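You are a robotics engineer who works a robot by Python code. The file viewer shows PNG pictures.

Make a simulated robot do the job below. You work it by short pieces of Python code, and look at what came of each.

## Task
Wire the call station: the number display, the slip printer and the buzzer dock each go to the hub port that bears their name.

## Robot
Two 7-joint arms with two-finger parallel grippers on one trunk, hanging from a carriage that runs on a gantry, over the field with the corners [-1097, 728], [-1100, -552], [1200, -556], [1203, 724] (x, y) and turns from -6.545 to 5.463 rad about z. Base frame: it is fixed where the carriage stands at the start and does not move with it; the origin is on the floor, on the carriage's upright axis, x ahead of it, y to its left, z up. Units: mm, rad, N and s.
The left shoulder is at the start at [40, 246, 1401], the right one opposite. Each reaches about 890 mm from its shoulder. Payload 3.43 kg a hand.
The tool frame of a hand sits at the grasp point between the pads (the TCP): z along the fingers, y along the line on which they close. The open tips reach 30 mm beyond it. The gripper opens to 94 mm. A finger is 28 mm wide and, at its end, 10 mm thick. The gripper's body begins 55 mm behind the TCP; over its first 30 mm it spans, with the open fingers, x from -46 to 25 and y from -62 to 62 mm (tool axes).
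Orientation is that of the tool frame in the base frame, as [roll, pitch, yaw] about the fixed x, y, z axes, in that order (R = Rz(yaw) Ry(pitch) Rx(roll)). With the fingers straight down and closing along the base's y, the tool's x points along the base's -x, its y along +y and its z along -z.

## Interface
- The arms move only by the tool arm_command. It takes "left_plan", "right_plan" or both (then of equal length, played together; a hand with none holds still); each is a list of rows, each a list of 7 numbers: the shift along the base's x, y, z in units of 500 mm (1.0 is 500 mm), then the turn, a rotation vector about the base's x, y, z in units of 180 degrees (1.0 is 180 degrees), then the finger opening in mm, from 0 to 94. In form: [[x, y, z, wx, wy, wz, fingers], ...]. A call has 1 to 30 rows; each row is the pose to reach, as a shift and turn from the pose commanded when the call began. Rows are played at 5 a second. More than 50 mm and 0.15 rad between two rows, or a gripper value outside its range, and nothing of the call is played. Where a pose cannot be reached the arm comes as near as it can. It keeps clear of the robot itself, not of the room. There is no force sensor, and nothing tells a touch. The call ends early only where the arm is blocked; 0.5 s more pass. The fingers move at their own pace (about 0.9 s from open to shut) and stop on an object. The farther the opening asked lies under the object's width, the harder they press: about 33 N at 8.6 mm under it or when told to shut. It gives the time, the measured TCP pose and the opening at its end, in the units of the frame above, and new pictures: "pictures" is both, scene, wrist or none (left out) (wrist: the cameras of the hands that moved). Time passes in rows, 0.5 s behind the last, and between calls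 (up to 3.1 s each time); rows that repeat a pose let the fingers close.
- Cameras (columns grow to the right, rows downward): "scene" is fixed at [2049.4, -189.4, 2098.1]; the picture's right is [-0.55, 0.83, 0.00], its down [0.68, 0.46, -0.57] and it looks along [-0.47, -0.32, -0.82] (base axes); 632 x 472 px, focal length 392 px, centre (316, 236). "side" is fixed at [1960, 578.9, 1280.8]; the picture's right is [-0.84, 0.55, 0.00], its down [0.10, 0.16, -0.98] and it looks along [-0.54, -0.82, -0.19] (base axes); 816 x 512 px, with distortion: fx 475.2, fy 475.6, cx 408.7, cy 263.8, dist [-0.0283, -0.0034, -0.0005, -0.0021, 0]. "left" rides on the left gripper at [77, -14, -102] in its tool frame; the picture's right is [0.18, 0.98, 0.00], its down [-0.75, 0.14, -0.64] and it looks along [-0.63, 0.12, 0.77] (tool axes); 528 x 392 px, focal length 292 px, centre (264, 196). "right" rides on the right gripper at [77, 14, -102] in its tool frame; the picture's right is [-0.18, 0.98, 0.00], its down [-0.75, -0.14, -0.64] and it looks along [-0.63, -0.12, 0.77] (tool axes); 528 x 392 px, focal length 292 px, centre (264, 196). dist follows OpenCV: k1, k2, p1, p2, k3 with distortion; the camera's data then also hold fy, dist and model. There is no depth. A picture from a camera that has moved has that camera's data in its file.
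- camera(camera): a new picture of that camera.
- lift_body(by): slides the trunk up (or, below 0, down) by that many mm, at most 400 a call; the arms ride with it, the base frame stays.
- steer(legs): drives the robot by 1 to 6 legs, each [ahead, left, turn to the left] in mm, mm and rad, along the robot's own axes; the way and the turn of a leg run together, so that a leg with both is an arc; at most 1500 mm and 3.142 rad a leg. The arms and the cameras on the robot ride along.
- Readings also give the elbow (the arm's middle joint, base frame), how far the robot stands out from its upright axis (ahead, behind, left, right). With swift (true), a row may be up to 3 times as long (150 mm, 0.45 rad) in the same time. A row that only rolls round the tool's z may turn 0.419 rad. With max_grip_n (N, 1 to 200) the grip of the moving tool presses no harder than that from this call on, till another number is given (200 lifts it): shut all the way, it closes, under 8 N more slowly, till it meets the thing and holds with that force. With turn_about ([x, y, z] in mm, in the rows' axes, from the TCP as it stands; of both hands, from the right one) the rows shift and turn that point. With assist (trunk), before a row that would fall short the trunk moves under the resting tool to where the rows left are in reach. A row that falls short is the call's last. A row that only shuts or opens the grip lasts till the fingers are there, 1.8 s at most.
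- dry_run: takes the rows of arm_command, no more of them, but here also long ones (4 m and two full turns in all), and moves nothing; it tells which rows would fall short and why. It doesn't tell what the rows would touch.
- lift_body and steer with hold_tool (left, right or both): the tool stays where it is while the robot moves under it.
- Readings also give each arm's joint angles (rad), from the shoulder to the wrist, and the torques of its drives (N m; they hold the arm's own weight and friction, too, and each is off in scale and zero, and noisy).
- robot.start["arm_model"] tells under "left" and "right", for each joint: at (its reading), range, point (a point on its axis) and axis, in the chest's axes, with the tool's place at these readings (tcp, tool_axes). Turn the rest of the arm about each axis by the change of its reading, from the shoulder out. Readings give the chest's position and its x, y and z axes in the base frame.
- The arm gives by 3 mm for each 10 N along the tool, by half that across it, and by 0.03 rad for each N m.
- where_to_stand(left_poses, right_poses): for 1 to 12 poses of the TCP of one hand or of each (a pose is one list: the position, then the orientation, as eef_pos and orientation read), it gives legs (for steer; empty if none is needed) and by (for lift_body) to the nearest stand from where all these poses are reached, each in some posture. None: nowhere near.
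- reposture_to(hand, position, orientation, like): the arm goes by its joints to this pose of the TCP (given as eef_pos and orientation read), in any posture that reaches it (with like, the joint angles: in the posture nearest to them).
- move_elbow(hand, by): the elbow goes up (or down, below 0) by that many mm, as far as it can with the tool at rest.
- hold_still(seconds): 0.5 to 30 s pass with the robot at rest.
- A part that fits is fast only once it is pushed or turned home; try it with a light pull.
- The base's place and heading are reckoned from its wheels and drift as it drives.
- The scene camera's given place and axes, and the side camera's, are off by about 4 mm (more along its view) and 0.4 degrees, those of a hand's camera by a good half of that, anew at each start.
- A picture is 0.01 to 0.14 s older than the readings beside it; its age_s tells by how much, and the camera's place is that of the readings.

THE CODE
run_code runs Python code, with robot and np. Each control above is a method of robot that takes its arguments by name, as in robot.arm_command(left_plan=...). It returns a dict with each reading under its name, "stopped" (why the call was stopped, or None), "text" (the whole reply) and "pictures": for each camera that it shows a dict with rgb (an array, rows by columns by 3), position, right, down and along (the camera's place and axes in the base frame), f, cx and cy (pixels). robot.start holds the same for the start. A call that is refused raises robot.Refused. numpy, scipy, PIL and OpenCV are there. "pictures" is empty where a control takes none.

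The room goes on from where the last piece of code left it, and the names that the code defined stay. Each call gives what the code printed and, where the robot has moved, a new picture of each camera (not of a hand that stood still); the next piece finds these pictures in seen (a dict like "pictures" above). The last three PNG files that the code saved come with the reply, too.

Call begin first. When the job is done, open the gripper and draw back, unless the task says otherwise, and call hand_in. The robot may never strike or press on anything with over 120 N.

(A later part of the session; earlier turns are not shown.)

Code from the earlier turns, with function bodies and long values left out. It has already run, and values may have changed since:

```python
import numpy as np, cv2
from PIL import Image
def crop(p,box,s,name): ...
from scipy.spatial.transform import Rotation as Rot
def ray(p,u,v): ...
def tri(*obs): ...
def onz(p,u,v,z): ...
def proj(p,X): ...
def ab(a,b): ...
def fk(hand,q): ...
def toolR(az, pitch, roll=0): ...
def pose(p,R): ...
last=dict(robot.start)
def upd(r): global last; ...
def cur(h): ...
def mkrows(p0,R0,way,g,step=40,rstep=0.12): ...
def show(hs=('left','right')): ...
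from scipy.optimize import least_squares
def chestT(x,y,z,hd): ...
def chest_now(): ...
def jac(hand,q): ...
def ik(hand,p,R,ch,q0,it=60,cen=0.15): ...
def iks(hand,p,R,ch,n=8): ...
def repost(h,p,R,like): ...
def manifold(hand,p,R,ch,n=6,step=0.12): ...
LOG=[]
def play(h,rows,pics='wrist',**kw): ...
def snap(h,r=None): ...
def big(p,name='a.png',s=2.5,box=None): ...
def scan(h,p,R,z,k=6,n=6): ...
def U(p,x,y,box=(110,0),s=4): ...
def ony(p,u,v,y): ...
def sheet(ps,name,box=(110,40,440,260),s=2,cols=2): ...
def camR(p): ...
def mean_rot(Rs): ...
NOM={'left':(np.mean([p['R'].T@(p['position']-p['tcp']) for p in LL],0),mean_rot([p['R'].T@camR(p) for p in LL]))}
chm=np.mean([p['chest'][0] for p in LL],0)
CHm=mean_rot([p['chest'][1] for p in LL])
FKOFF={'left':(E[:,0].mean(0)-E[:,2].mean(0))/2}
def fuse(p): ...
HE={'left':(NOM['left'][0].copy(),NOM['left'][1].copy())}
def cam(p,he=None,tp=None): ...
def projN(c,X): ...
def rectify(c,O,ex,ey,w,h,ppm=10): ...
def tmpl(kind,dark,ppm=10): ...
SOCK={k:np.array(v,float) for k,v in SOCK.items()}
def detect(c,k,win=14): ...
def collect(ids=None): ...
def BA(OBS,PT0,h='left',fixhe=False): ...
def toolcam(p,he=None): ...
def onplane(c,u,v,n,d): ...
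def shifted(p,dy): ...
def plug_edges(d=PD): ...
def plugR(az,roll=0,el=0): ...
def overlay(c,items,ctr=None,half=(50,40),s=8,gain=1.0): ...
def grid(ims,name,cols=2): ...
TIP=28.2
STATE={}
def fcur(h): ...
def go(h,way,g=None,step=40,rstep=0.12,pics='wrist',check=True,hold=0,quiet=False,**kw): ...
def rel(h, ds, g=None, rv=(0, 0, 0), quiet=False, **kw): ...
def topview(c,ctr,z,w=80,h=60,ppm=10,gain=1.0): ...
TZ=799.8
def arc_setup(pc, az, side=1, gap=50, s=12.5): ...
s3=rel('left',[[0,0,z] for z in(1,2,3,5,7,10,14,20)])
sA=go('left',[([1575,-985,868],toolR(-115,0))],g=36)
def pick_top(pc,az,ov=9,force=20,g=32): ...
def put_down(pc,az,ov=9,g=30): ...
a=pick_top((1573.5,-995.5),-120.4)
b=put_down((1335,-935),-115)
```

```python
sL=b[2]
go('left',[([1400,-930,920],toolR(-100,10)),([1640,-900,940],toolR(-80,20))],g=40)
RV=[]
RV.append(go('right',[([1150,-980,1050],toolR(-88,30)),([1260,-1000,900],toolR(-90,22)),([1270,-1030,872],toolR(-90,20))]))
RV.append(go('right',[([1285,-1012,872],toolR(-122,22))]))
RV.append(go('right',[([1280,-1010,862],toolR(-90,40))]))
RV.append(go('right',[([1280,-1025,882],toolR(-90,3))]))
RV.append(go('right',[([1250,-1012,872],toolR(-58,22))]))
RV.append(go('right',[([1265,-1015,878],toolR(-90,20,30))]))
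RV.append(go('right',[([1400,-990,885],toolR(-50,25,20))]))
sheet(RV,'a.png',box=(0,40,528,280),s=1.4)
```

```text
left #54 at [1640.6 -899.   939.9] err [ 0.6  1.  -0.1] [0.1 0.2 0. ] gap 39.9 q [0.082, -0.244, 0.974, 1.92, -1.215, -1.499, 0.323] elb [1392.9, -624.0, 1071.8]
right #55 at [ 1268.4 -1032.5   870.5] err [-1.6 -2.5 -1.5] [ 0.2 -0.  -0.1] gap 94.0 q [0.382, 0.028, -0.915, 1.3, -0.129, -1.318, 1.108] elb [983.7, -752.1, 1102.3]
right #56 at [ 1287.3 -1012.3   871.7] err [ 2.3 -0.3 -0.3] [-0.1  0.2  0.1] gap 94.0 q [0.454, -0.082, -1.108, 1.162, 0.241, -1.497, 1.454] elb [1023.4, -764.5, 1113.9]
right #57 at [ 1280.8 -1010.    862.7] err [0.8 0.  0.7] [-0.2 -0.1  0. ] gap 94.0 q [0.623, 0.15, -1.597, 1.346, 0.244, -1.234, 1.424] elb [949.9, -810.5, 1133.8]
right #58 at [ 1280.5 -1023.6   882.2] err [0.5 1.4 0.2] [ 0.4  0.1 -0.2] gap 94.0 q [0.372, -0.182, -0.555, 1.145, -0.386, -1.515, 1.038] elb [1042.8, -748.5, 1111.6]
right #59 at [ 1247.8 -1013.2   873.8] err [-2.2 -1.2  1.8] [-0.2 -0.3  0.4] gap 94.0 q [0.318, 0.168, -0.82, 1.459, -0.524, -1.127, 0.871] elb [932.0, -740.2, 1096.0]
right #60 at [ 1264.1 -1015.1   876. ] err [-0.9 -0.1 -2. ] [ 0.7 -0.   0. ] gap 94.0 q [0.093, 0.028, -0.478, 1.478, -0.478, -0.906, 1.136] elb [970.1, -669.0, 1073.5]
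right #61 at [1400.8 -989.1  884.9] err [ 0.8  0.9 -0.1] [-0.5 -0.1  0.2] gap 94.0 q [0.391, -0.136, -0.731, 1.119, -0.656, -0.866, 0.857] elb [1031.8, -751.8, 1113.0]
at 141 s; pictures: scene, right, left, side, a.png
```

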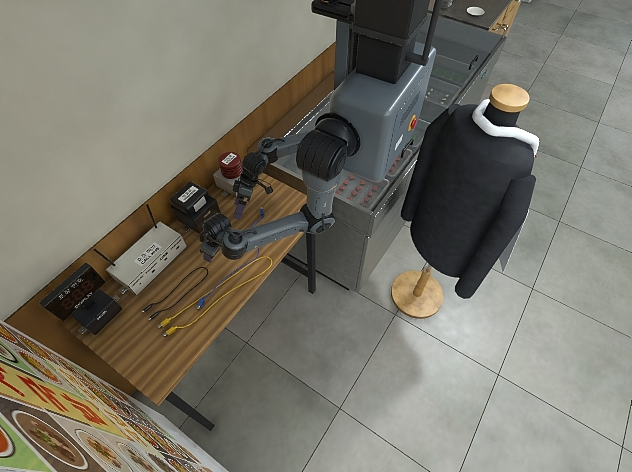

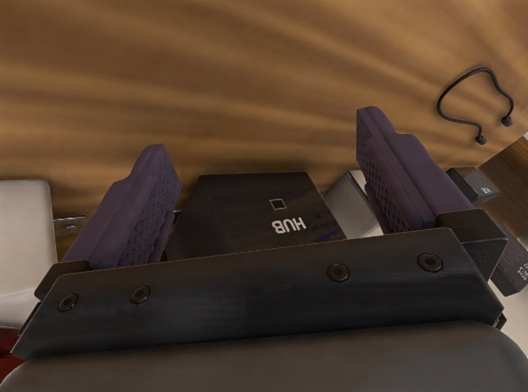

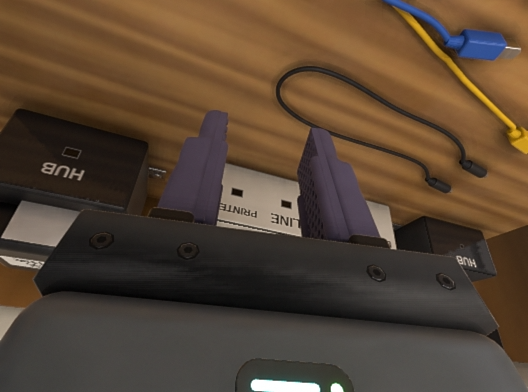

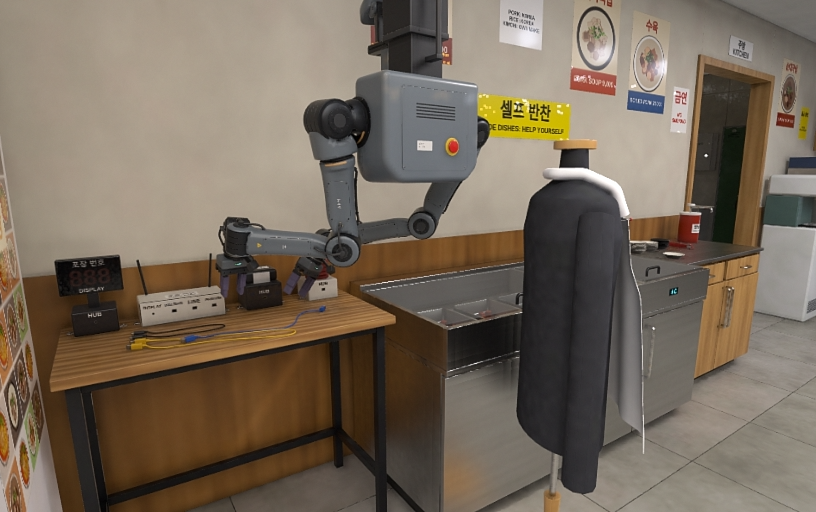

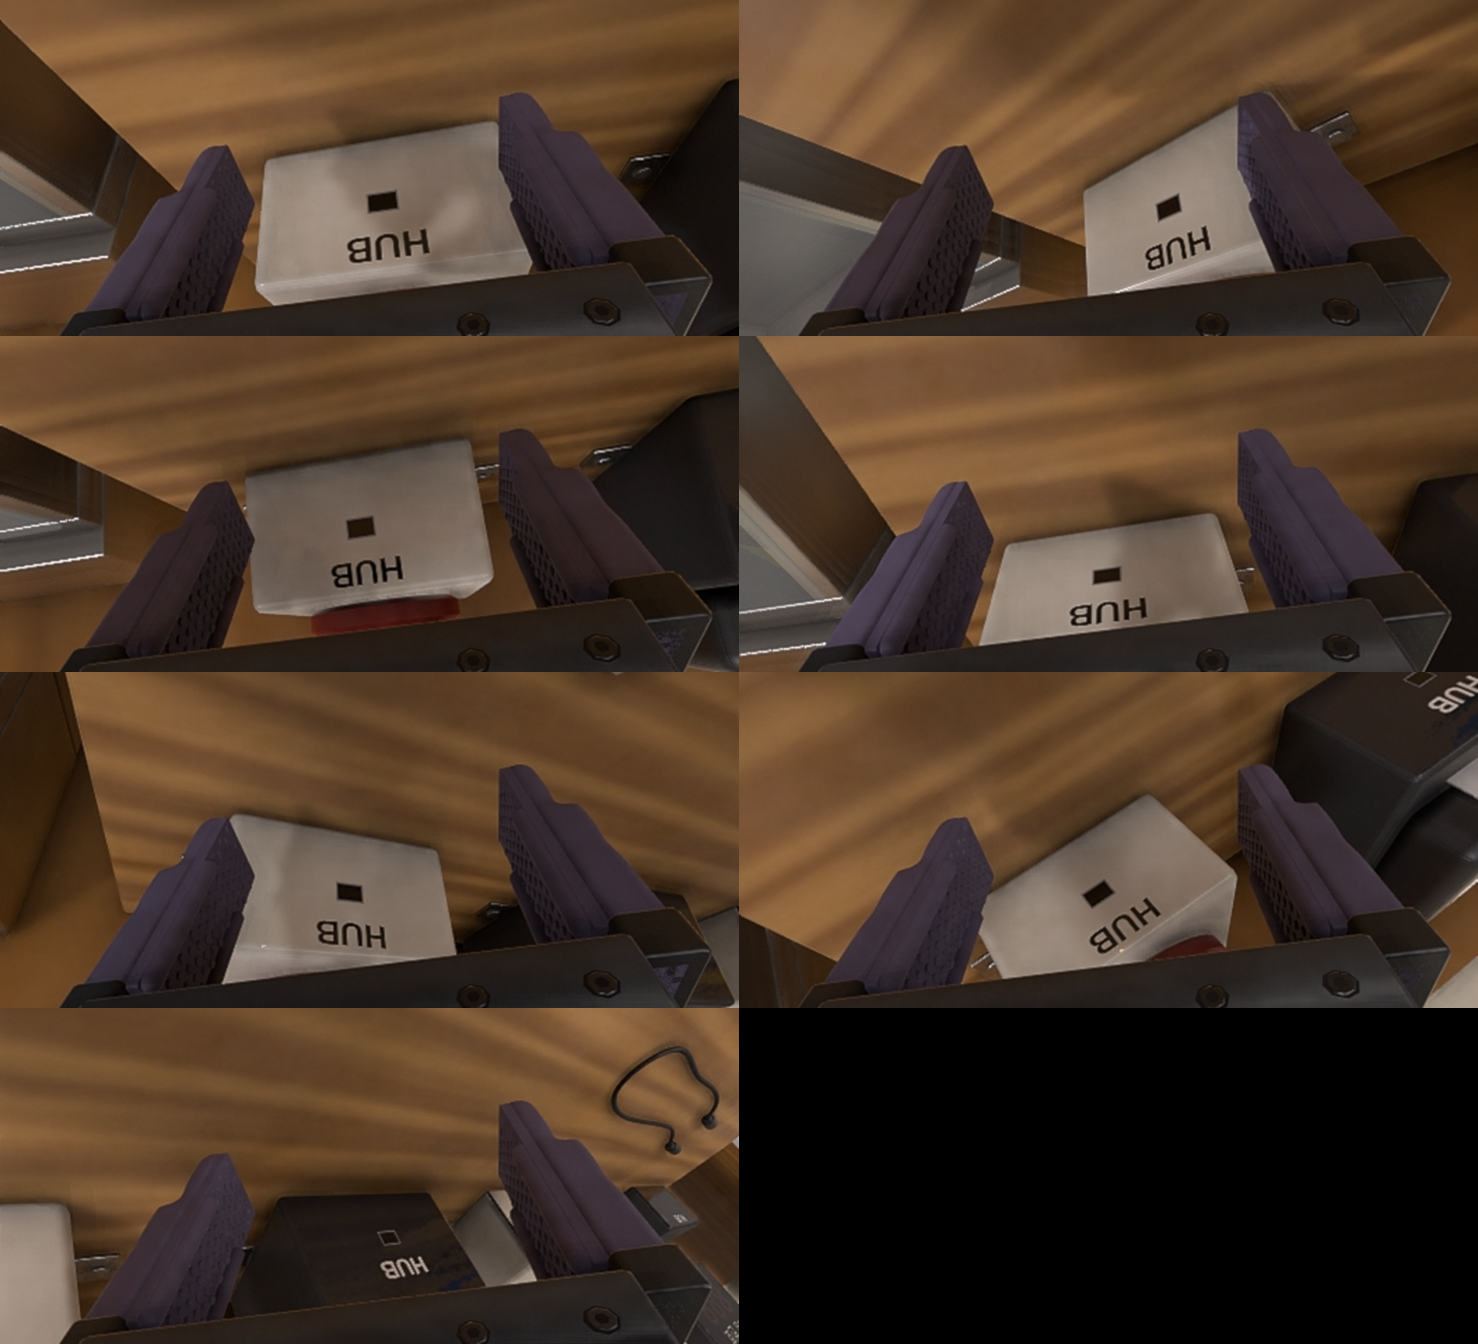

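```python
RR_=[p for p in LOG if p['hand']=='right']
NOM['right']=(np.mean([p['R'].T@(p['position']-p['tcp']) for p in RR_],0),mean_rot([p['R'].T@camR(p) for p in RR_]))
FKOFF['right']=np.mean([CHm@fk('right',p['q'])[0]+chm-(p['tcp']+p['position']-p['R']@NOM['right'][0])/2 for p in RR_],0)
HE['right']=NOM['right'];print(NOM['right'][0],FKOFF)
a_=np.array(Image.fromarray(RV[0]['rgb']).crop((125,130,195,210)).resize((700,800),Image.LANCZOS));b_=np.array(Image.fromarray(RV[0]['rgb']).crop((335,95,405,175)).resize((700,800),Image.LANCZOS))
grid([a_,b_],'a.png')
```

```text
[  76.35612913   14.39202933 -103.50242763] {'left': array([ 0.25032472, -0.26931231,  0.80642456]), 'right': array([ 0.07254329, -0.65192273,  1.60134981])}
at 141 s; pictures: a.png
```

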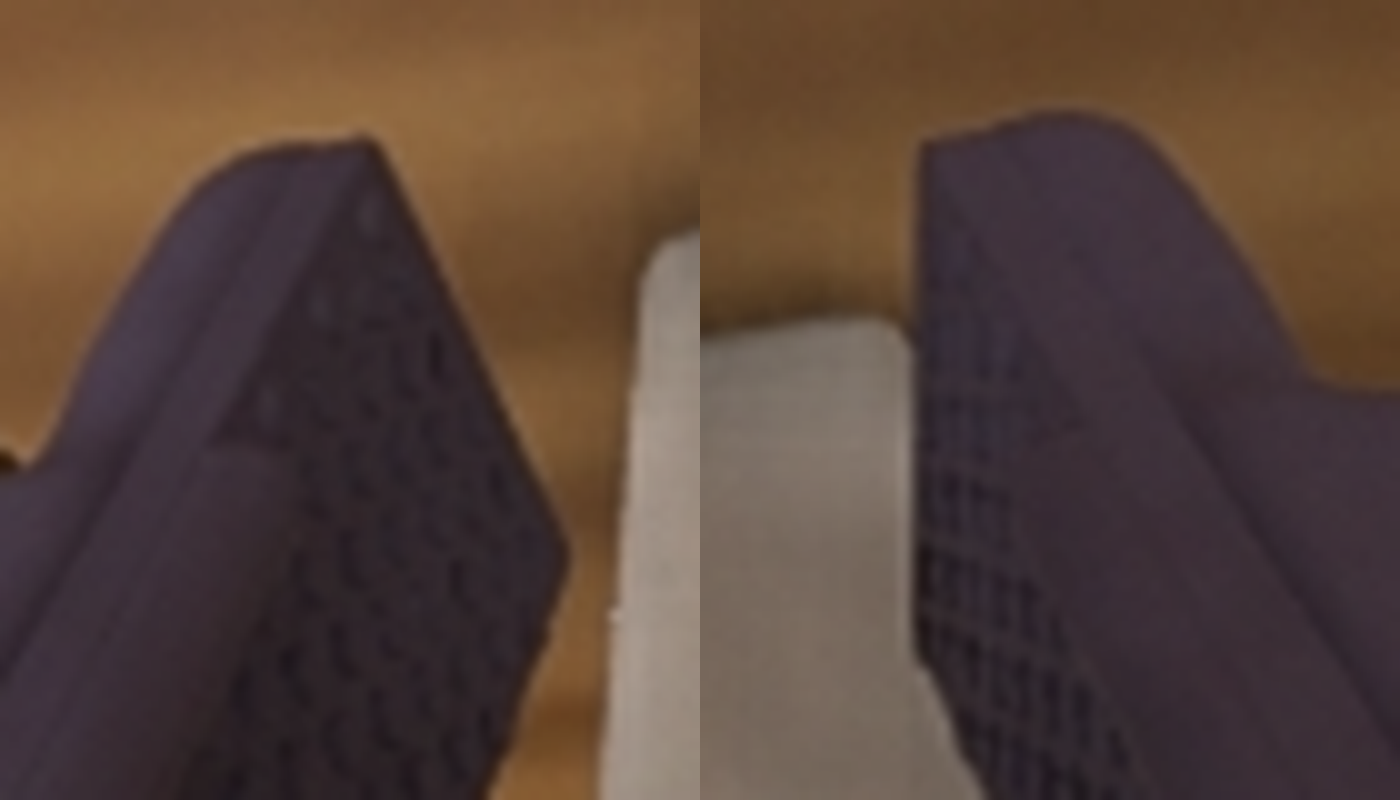

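```python
RO=[]
for p in RR_:
    c_=cam(p)
    for k in('buz','prn'):
        r=SOCK[k]-c_['position']
        if r@c_['along']<50 or np.linalg.norm(r)>330:continue
        u,v=projN(c_,SOCK[k])
        if not(8<u<520 and 8<v<260):continue
        uv,sc,X,im=detect(c_,k,14)
        if sc>0.75: RO.append((p['id'],k,uv));print(p['id'],k,round(sc,2),(X-SOCK[k]).round(1))
FP=[(np.array([13.5,-48.15,28.2]),U(RV[0],368,135,(125,130),10)[1:]),(np.array([-13.3,-48.1,27.9]),U(RV[0],570,555,(125,130),10)[1:]),(np.array([13.5,48.0,28.4]),U(RV[0],222,145,(335,95),10)[1:])]
def resR(x):
    he_=(NOM['right'][0]+x[:3],Rot.from_rotvec(x[3:6]/200).as_matrix()@NOM['right'][1])
    r=[(projN(cam(LOG[j],he_),SOCK[k]+x[6:9])-uv)/0.8 for j,k,uv in RO]+[(projN(toolcam(RV[0],he_),X)-np.array(uv))/0.5 for X,uv in FP]
    return np.concatenate(r+[x[:3]/2.5,x[3:6]/0.9,x[6:9]/1.0])
s_=least_squares(resR,np.zeros(9));x=s_.x;print(x.round(2),2*s_.cost,s_.fun.round(1))
HE['right']=(NOM['right'][0]+x[:3],Rot.from_rotvec(x[3:6]/200).as_matrix()@NOM['right'][1])
sR=go('right',[([1340,-965,890],toolR(-100,10,0)),([1316,-955,865],toolR(-135,0))],g=30)
grid([topview(cam(p),(1325,-945),815.3,70,70) for p in(sL,sR)],'a.png')
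```

```text
55 buz 0.99 [-2.2  0.   1.1]
56 buz 1.0 [-2.6  0.   1. ]
57 buz 0.99 [-1.9  0.   1.9]
58 buz 0.98 [-1.   0.   1.6]
59 buz 1.0 [-1.1  0.   3.4]
60 buz 0.99 [-2.3  0.   1. ]
60 prn 0.89 [-1.7  0.   0.8]
61 prn 0.88 [-3.4  0.   2.9]
[ 0.16  1.25  1.84 -0.38  0.56  0.05 -0.04  0.77  0.21] 12.973407858036117 [ 1.2  1.   0.6  0.2  0.2 -0.1 -1.1  0.9 -0.6 -1.6 -0.2 -0.1 -0.1 -0.1  0.6 -0.9  0.9  0.2 -1.  -0.2 -0.2 -0.   0.1  0.5  0.7 -0.4  0.6  0.1 -0.   0.8  0.2]
right #62 at [1316.3 -955.4  864.7] err [ 0.3 -0.4 -0.3] [ 0.2  0.1 -0.4] gap 30.1 q [0.438, -0.197, -0.682, 1.023, -1.011, -1.415, 2.564] elb [1052.5, -764.5, 1121.2]
at 146 s; pictures: scene, right, side, a.png
```

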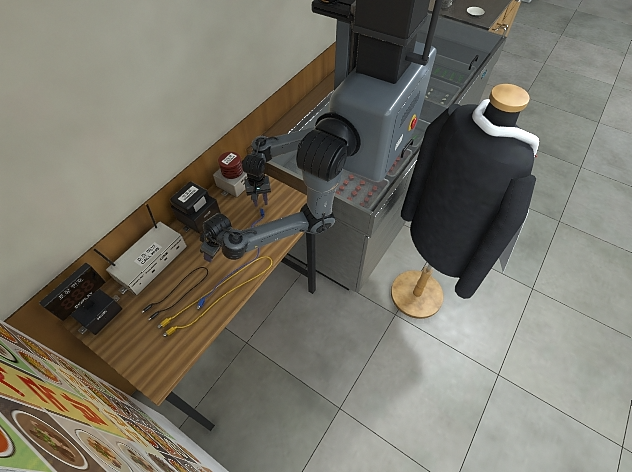

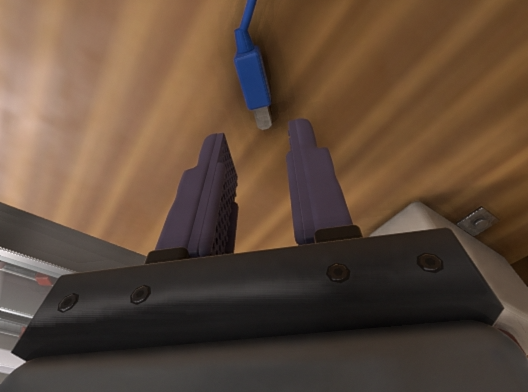

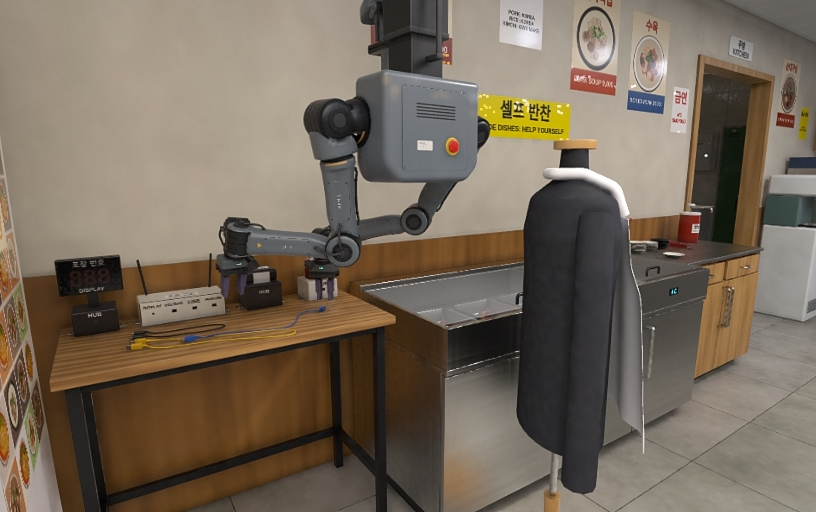

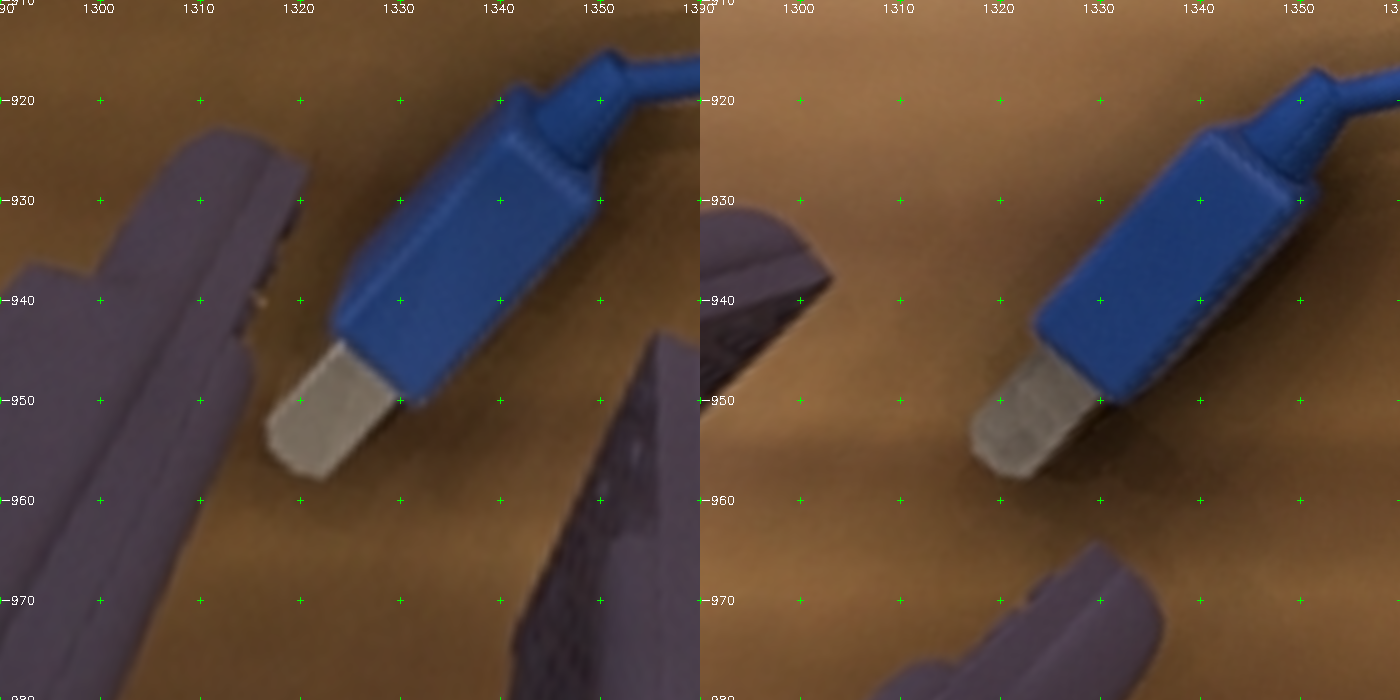

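```python
def dirv(az): return np.array([np.cos(np.radians(az)),np.sin(np.radians(az)),0])
def pick_nose(sh,az):
    Rg=toolR(az,0);pg=np.array([sh[0],sh[1],TZ+2.2+TIP])+16.3*dirv(az)
    go('right',[(pg+[0,0,16],Rg)],step=15,g=28,quiet=True)
    go('right',[(pg+[0,0,5],Rg)],step=5,quiet=True)
    s0=go('right',[(pg,Rg)],step=3)
    s1=rel('right',[[0,0,0]]*3,g=0,max_grip_n=30)
    s2=rel('right',[[0,0,5],[0,0,12],[0,0,20],[0,0,30]])
    return s0,s1,s2
a=pick_nose((1327.5,-946.7),-130.7)
# plug in right tool frame: shoulder and axes (x nose, y wide, z thin)
def in_tool(s,o,Rp):
    t,R=fuse(s);return R.T@(o-t),R.T@Rp
oR,RpR=in_tool(a[0],np.array([1327.5,-946.7,TZ+7.85]),plugR(-130.7,90));print(oR,RpR.round(2))
oR[1]=0;RpR=np.round(RpR)
grid([overlay(toolcam(p),[(oR,RpR,plug_edges(),(0,255,0))],half=(40,50),s=6)[0] for p in a],'a.png',3)
```

```text
right #65 at [1316.6 -958.   830.7] err [-0.3  1.1  0.5] [-0.1 -0.1 -0.3] gap 27.9 q [0.504, -0.173, -0.826, 0.901, -0.911, -1.246, 2.482] elb [1048.5, -783.3, 1130.9]
right #66 at [1316.5 -957.9  830.6] gap 6.7 tq [15.6, -11.34, 3.24, 9.06, 0.09, -0.05, -0.01]
right #67 at [1314.  -957.5  860. ] gap 6.7 tq [15.95, -12.39, 2.29, 9.16, 0.17, -0.03, -0.04]
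[15.68117165  0.75416071 23.01273133] [[-1.   -0.   -0.01]
 [ 0.01  0.   -1.  ]
 [ 0.   -1.   -0.  ]]
at 151 s; pictures: scene, right, side, a.png
```

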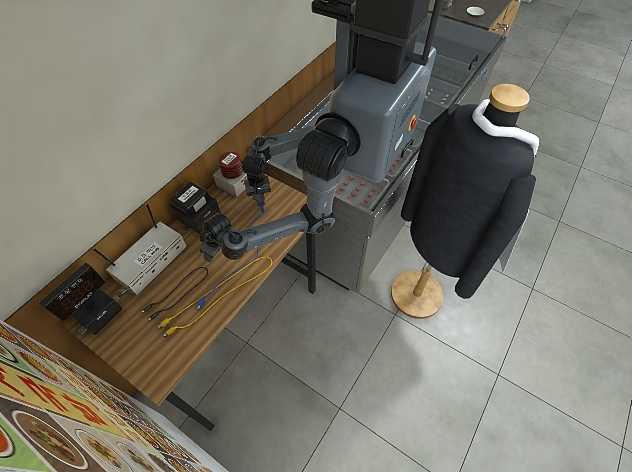

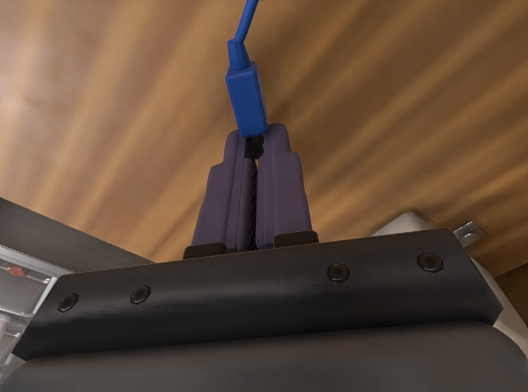

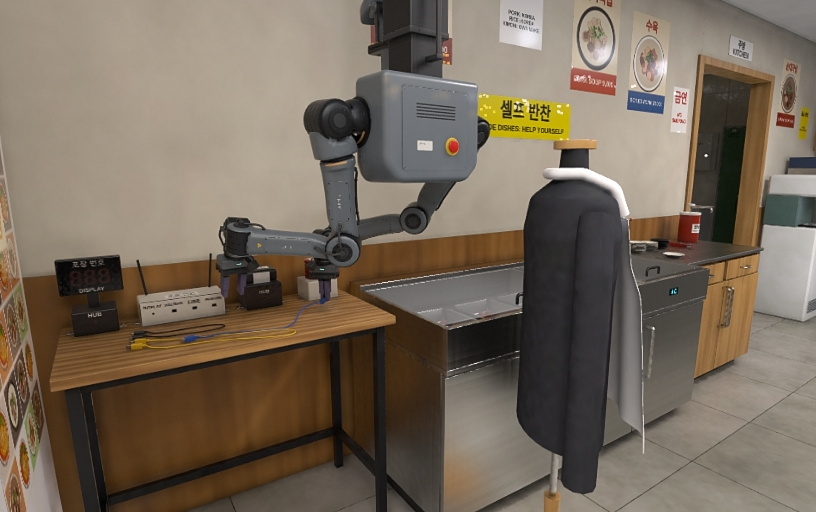

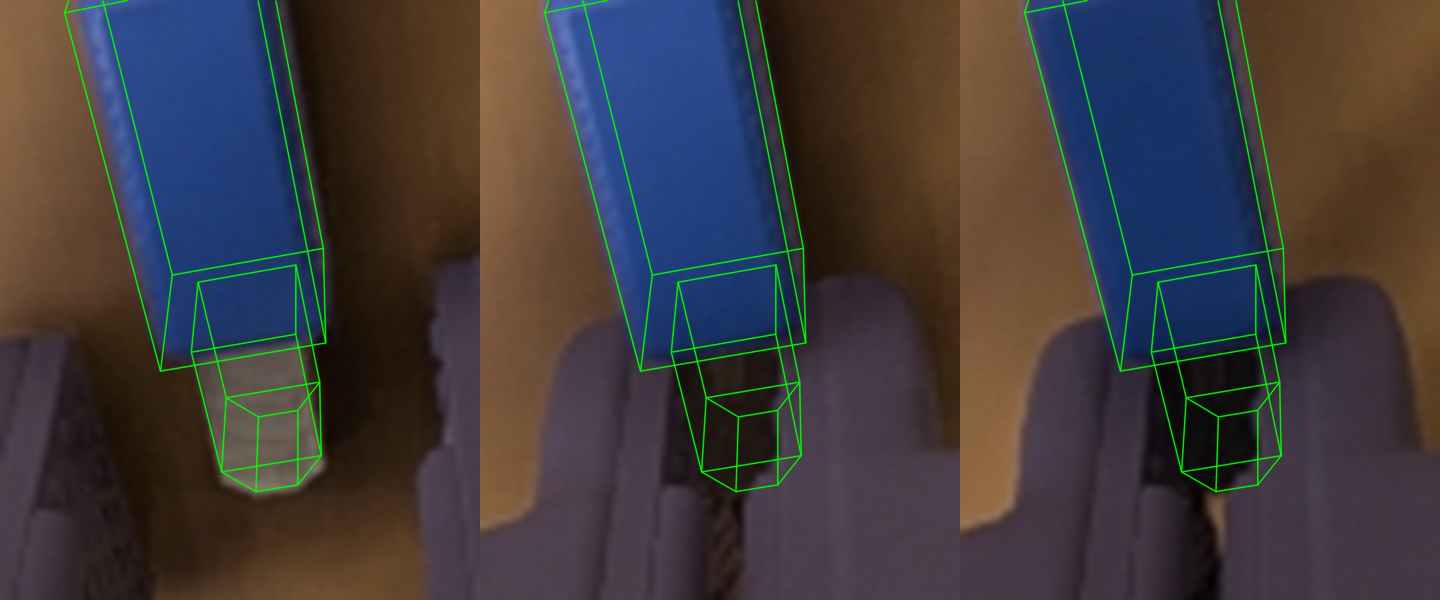

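```python
PRES=(np.array([1335,-965,935.]),toolR(-90,0,55))
sR=go('right',[([1320,-958,890],toolR(-120,0,10)),PRES],step=25)
TH=20;th=np.radians(TH)
aL=np.array([-np.cos(th),0,np.sin(th)]);oL=np.array([0,0,18.])+20.3*aL
def plug_world(s,o,Rp):
    t,R=fuse(s);return t+R@o,R@Rp
def take_pose(ow,Rw):
    # left tool: y along the plug's wide axis, fingers coming onto the upper wide face
    x=Rw[:,0];n=Rw[:,2]*np.sign(Rw[2,2]);y=np.cross(n,x)
    B=np.array([x,y,n]).T
    R=B@toolR(0,TH);return ow-R@oL,R,B
ow,Rw=plug_world(sR,oR,RpR);pT,RT,Bw=take_pose(ow,Rw);print(ow,pT,np.degrees(Rot.from_matrix(RT@toolR(-90,20,-35).T).as_rotvec()))
pre=pT-RT[:,2]*55
way=[([1560,-900,980],toolR(-90,20,-20)),(pre-RT[:,2]*40,RT),(pre,RT)]
print(robot.dry_run(left_plan=mkrows(*fcur('left'),way+[(pT,RT)],32))['text'])
```

```text
right #68 at [1337.3 -965.   935.7] err [2.3 0.  0.7] [-0.1 -0.3  0.1] gap 6.7 q [0.38, 0.199, -0.771, 1.395, -0.922, -0.284, 1.838] elb [917.7, -760.0, 1104.0]
[1356.15159705 -949.26130436  922.61060013] [1365.7266986  -922.77131048  936.48993641] [-0.06641822 -0.324       0.10436106]
left hand would fall short: row 1, 2, 3, 4, 5, 6, 7, 8, 9, 10, 11, 12 (row 1: the arm would meet the robot's body; short by 23.0 mm and 0.105 rad; another posture of the arm reaches the last pose; with assist the robot looks for a place from which the rows are in reach)
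at 154 s; pictures: scene, right, side
```

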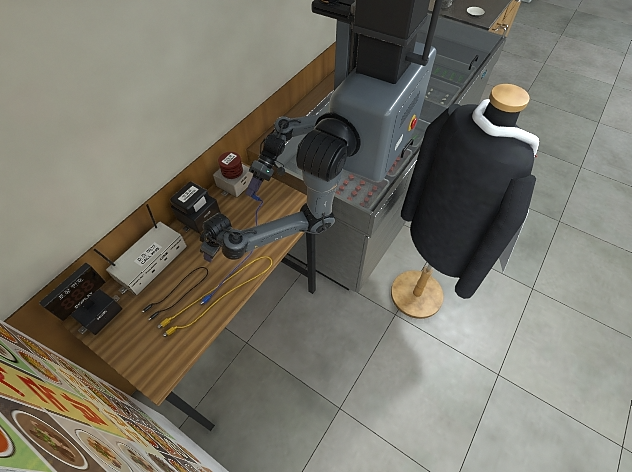

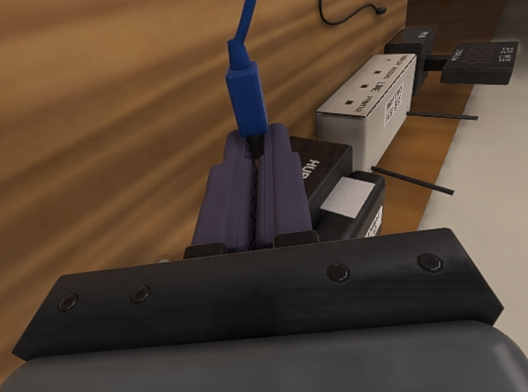

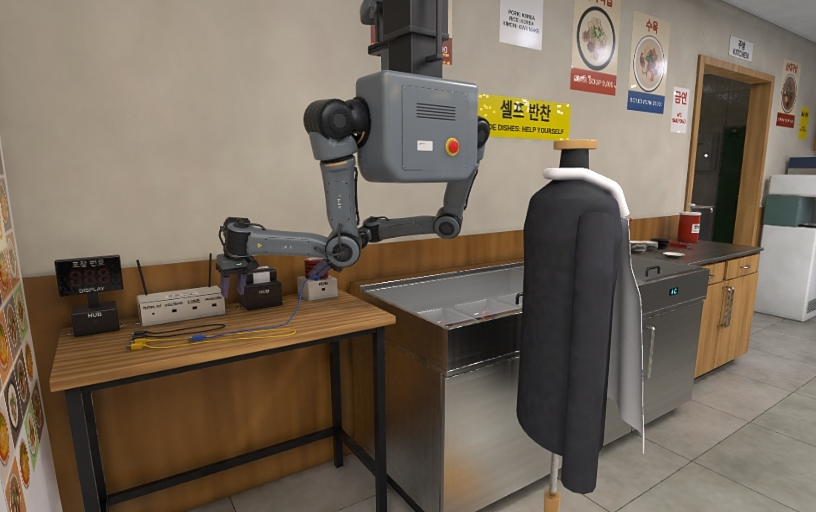

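```python
pp=np.array([1570,-930,980.]);Rp=toolR(-90,20,-30)
M=scan('left',pp,Rp,1410,k=8,n=10)
```

```text
[-0.12  0.68  0.23  1.79 -1.44 -0.33  1.53] 0.02 [1665. -561. 1149.]
   [-0.16  0.99 -0.04  1.85 -1.1  -0.13  1.66] 0.37 [1730. -557. 1222.]
   [ 0.09  1.32 -0.58  1.89 -0.71  0.03  1.84] 0.62 [1772. -588. 1311.]
   [ 0.45  1.39 -1.03  1.9  -0.58  0.06  1.9 ] 0.61 [1779. -604. 1339.]
   [ 0.92  1.42 -1.56  1.91 -0.48  0.09  1.94] 0.6 [1781. -618. 1360.]
   [ 1.31  1.4  -2.01  1.91 -0.41  0.1   1.98] 0.56 [1781. -630. 1375.]
   [ 1.6   0.04  2.35  1.8   1.41 -0.31  2.82] 0.05 [1507. -911. 1397.]
   [-1.13  2.23 -0.05  1.92  0.29  0.12  2.33] 0.03 [1729. -757. 1471.]
at 154 s; pictures: none, as the robot has not moved
```

```python
def jpath(h,qb,n=8):
    qa=np.array(last[h+'_joint angles']);cc,CC=chest_now()
    for t in np.linspace(0,1,n+1):
        p,R,pts,_=fk(h,qa+(qb-qa)*t);print(round(t,2),(CC@p+cc).round(),'wrist',(CC@pts[5]+cc).round(),'elb',(CC@pts[3]+cc).round())
qb,e,m,pts=ik('left',pp,Rp,chest_now(),[-0.05,1.15,-0.3,1.87,-0.9,-0.05,1.75],cen=0);print(qb.round(2),e,m)
jpath('left',qb)
```

```text
[-0.09  1.18 -0.28  1.87 -0.89 -0.03  1.76] 1.889514889270005e-13 0.5795028896639219
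0.0 [1640. -899.  939.] wrist [1630. -835. 1118.] elb [1394. -622. 1075.]
0.12 [1669. -955.  987.] wrist [1646. -860. 1150.] elb [1451. -615. 1070.]
0.25 [ 1672. -1002.  1029.] wrist [1650. -882. 1175.] elb [1507. -607. 1075.]
0.38 [ 1656. -1034.  1057.] wrist [1647. -899. 1190.] elb [1561. -599. 1088.]
0.5 [ 1629. -1050.  1068.] wrist [1639. -909. 1194.] elb [1612. -590. 1111.]
0.62 [ 1599. -1048.  1060.] wrist [1633. -912. 1187.] elb [1658. -583. 1141.]
0.75 [ 1575. -1026.  1038.] wrist [1633. -906. 1173.] elb [1698. -577. 1178.]
0.88 [1564. -986. 1008.] wrist [1641. -890. 1153.] elb [1732. -573. 1222.]
1.0 [1570. -930.  980.] wrist [1659. -865. 1135.] elb [1758. -570. 1270.]
at 154 s; pictures: none, as the robot has not moved
```

```python
repost('left',pp,Rp,qb);STATE['left']=snap('left');show(('left',))
way=[(pre-RT[:,2]*50,RT),(pre,RT)]
print(robot.dry_run(left_plan=mkrows(*fcur('left'),way+[(pT,RT)],32))['text'])
sL=go('left',way,g=34,step=30)
sR=snap('right');STATE['right']=sR
ow,Rw=plug_world(sR,oR,RpR)
grid([overlay(cam(p),[(ow,Rw,plug_edges(),(0,255,0))],ctr=ow-Rw[:,0]*10,half=(50,50),s=7,gain=1.3)[0] for p in(sL,sR)],'a.png')
```

```text
left [1570.3, -930.7, 979.0] [-2.585, 0.302, 1.752] gap 39.9 q [-0.096, 1.185, -0.271, 1.873, -0.881, -0.023, 1.756] elb [1757.6, -570.3, 1270.8]
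t 157.7 base [1197.0, -552.2, -1.502] chest [1198.6, -552.3, 1408.2] out [465.0, 94.0, 635.0, 372.0] [-562.0, 219.0]
every row is in reach
left #70 at [1396.  -904.1  977.9] err [ 0.9 -0.3 -1. ] [-0.  -0.2 -0.2] gap 34.1 q [-0.024, 0.906, -0.449, 2.107, -0.885, -0.398, 1.885] elb [1706.2, -582.0, 1188.2]
at 160 s; pictures: scene, left, side, a.png
```

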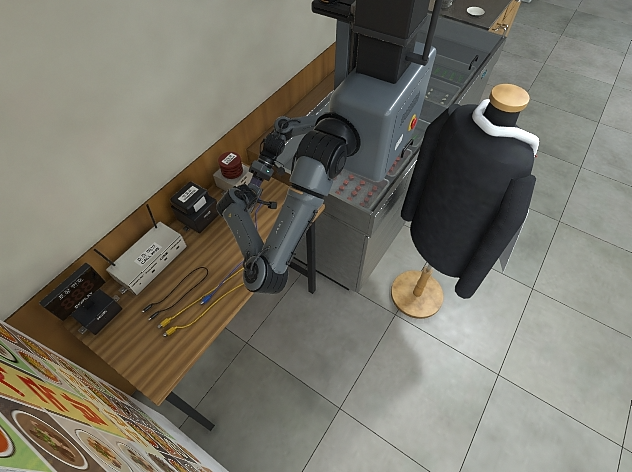

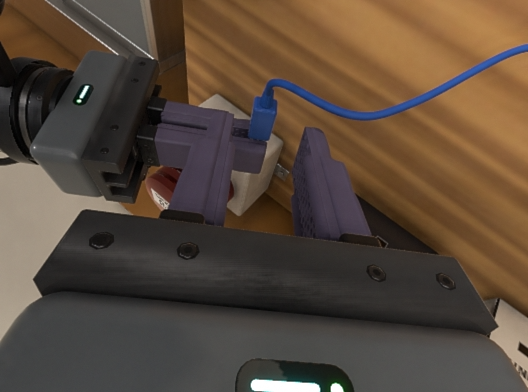

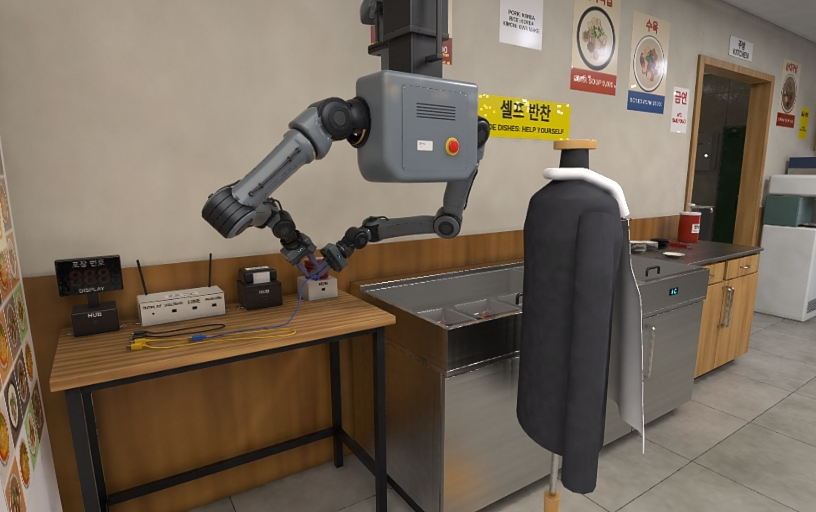

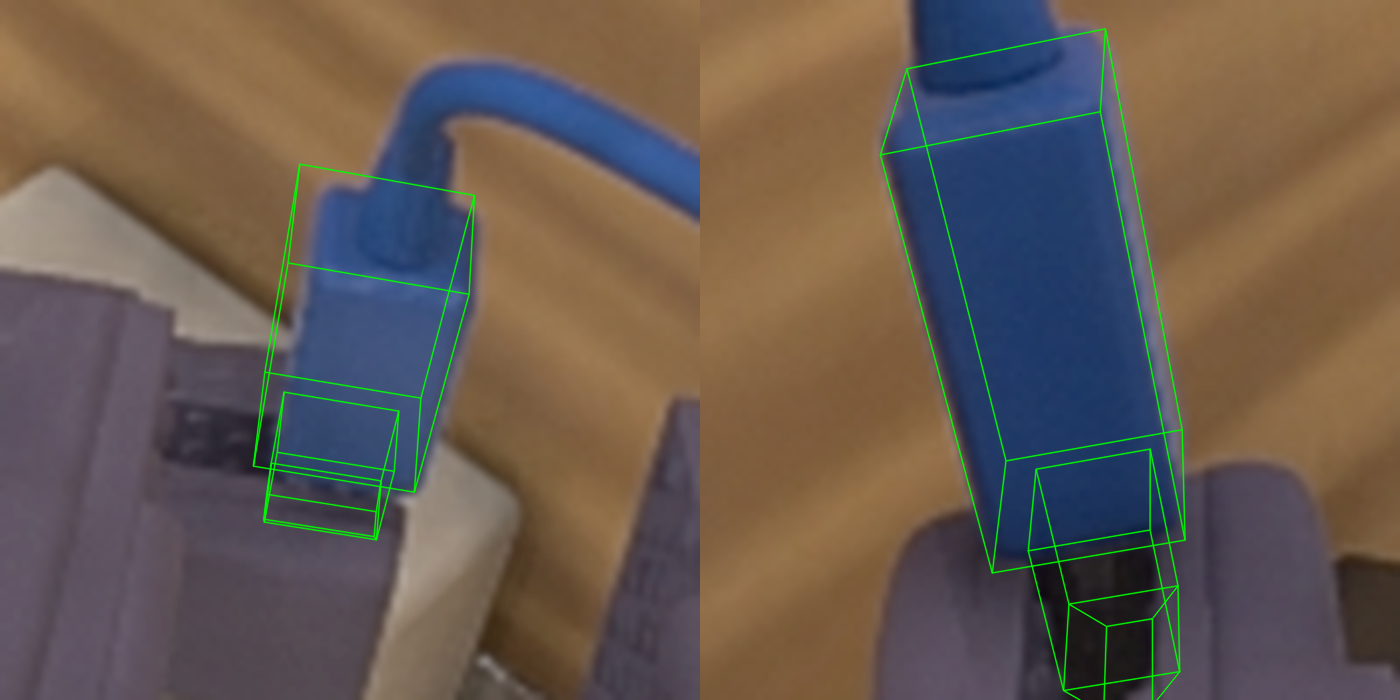

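```python
def finger_edges(gap):
    E=[]
    for s in(-1,1):
        y=s*(gap/2+1)
        c=[np.array(v,float) for v in([13.4,y,-10],[13.4,y,TIP],[-13.4,y,TIP],[-13.4,y,-10])]
        E+=[(c[i],c[i+1]) for i in range(3)]
    return E
def both(ow,Rw,name='a.png',half=(55,55),s=6,gain=1.3):
    sL=STATE['left'];sR=snap('right');STATE['right']=sR
    tl,Rl=fuse(sL)
    grid([overlay(cam(p),[(ow,Rw,plug_edges(),(0,255,0)),(tl,Rl,finger_edges(last['left_finger_gap']),(255,255,0))],ctr=ow-Rw[:,0]*8,half=half,s=s,gain=gain)[0] for p in(sL,sR)],name)
    return sL,sR
ow=ow+RT[:,1]*1.0
pT,RT,Bw=take_pose(ow,Rw)
go('left',[(pT-RT[:,2]*18,RT)],step=12);both(ow,Rw,'a.png')
go('left',[(pT,RT)],step=5);both(ow,Rw,'b.png');
```

```text
left #72 at [1375.3 -915.   949.8] err [-1.4  1.8 -0.8] [-0.  -0.3  0.2] gap 34.1 q [0.007, 0.81, -0.511, 2.014, -0.85, -0.447, 1.806] elb [1681.1, -591.4, 1165.9]
left #74 at [1367.3 -924.1  937.8] err [ 0.3 -1.1  1.1] [ 0.4 -0.   0.2] gap 34.1 q [0.033, 0.768, -0.534, 1.958, -0.846, -0.449, 1.778] elb [1671.1, -592.2, 1155.6]
at 162 s; pictures: scene, left, side, a.png, b.png
```

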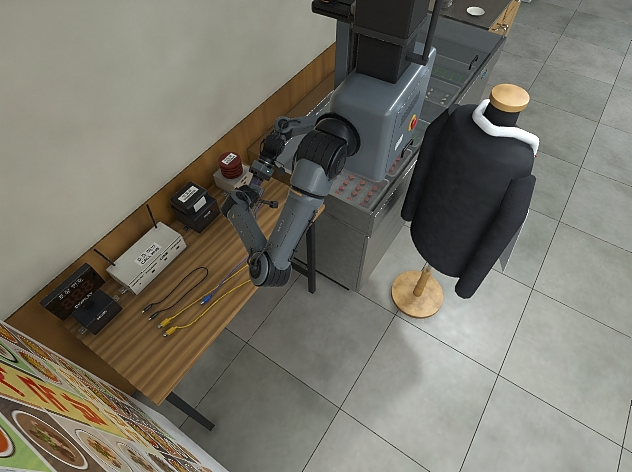

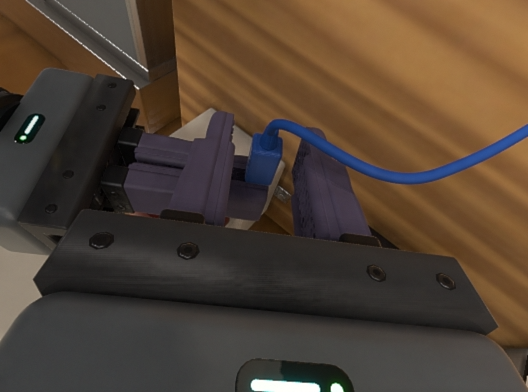

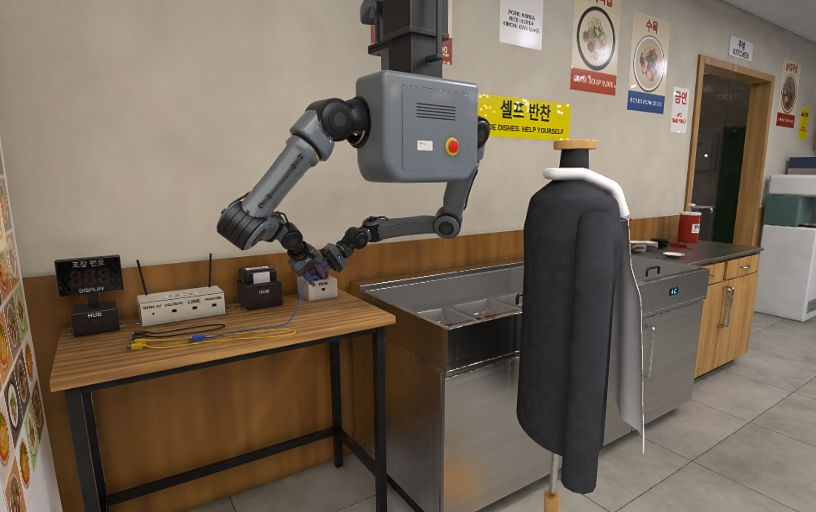

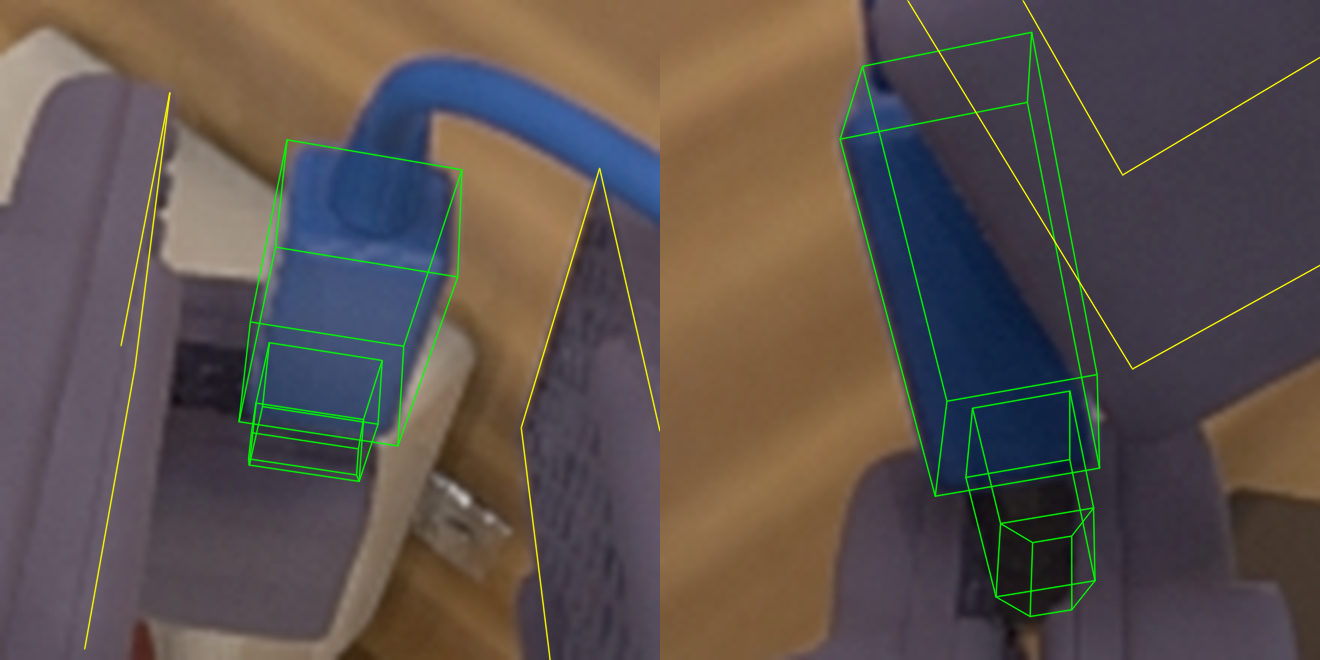

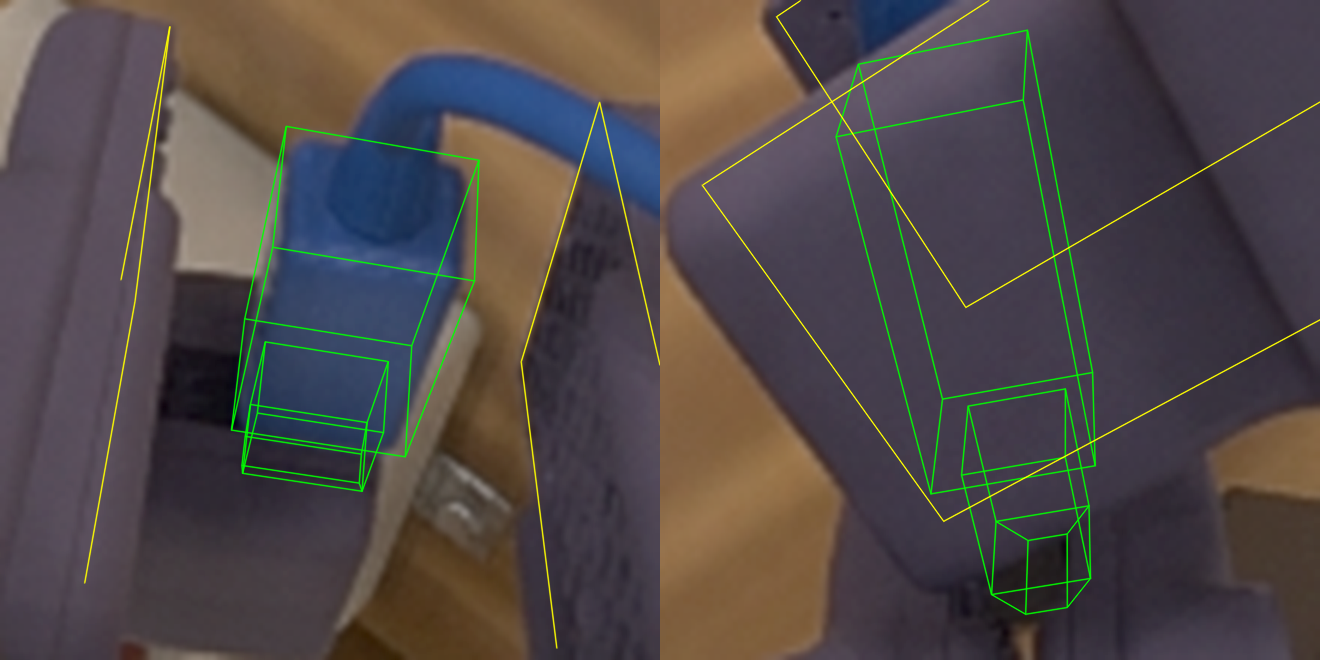

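```python
o_,R_=in_tool(STATE['left'],ow-RT[:,1]*0.3,Rw);print('plug in left',o_.round(1),'want',oL.round(1))
tl,Rl=fcur('left');d=Rl@(o_-oL)
s0=rel('left',[d,d]);print(in_tool(s0,ow-RT[:,1]*0.3,Rw)[0].round(1))
s1=rel('left',[[0,0,0]]*3,g=0,max_grip_n=40)
oLm,RLm=in_tool(s1,ow,Rw)
assert 12.5<last['left_finger_gap']<17
rel('right',[[0,0,0]]*3,g=26)
tr,Rr=fcur('right')
sR=rel('right',[-Rr[:,2]*k for k in(5,12,20,30,45)])
s2=snap('left');STATE['left']=s2
print(oLm.round(1),RLm.round(3))
RLnom=np.array([aL,[0,1,0],np.cross(aL,[0,1,0])]).T
oLm[1]=0.2
ow2,Rw2=plug_world(s2,oLm,RLnom)
grid([overlay(cam(p),[(ow2,Rw2,plug_edges(),(0,255,0))],ctr=ow2-Rw2[:,0]*3,half=(45,45),s=8,gain=1.3)[0] for p in(s2,sR)],'a.png')
```

```text
plug in left [-17.7  -0.1  25.5] want [-19.1   0.   24.9]
left #76 at [1366.7 -923.3  937.4] gap 34.1 tq [7.95, 6.13, 5.87, 8.72, 0.83, 0.42, -0.03]
[-18.8   0.2  25.2]
left #77 at [1367.  -922.8  937.3] gap 14.0 tq [8.06, 7.16, 5.6, 8.52, 0.75, 0.31, 0.0]
right #78 at [1337.7 -965.2  936.5] gap 26.1 tq [14.42, -4.11, 5.32, 9.58, 0.51, 0.75, 0.01]
right #79 at [1300.9 -965.3  962. ] gap 26.1 tq [14.79, -2.58, 5.63, 9.04, 0.61, 0.79, -0.03]
[-19.1   0.3  25.4] [[-0.94   0.005  0.342]
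 [-0.003 -1.     0.007]
 [ 0.342  0.006  0.94 ]]
at 166 s; pictures: scene, right, left, side, a.png
```

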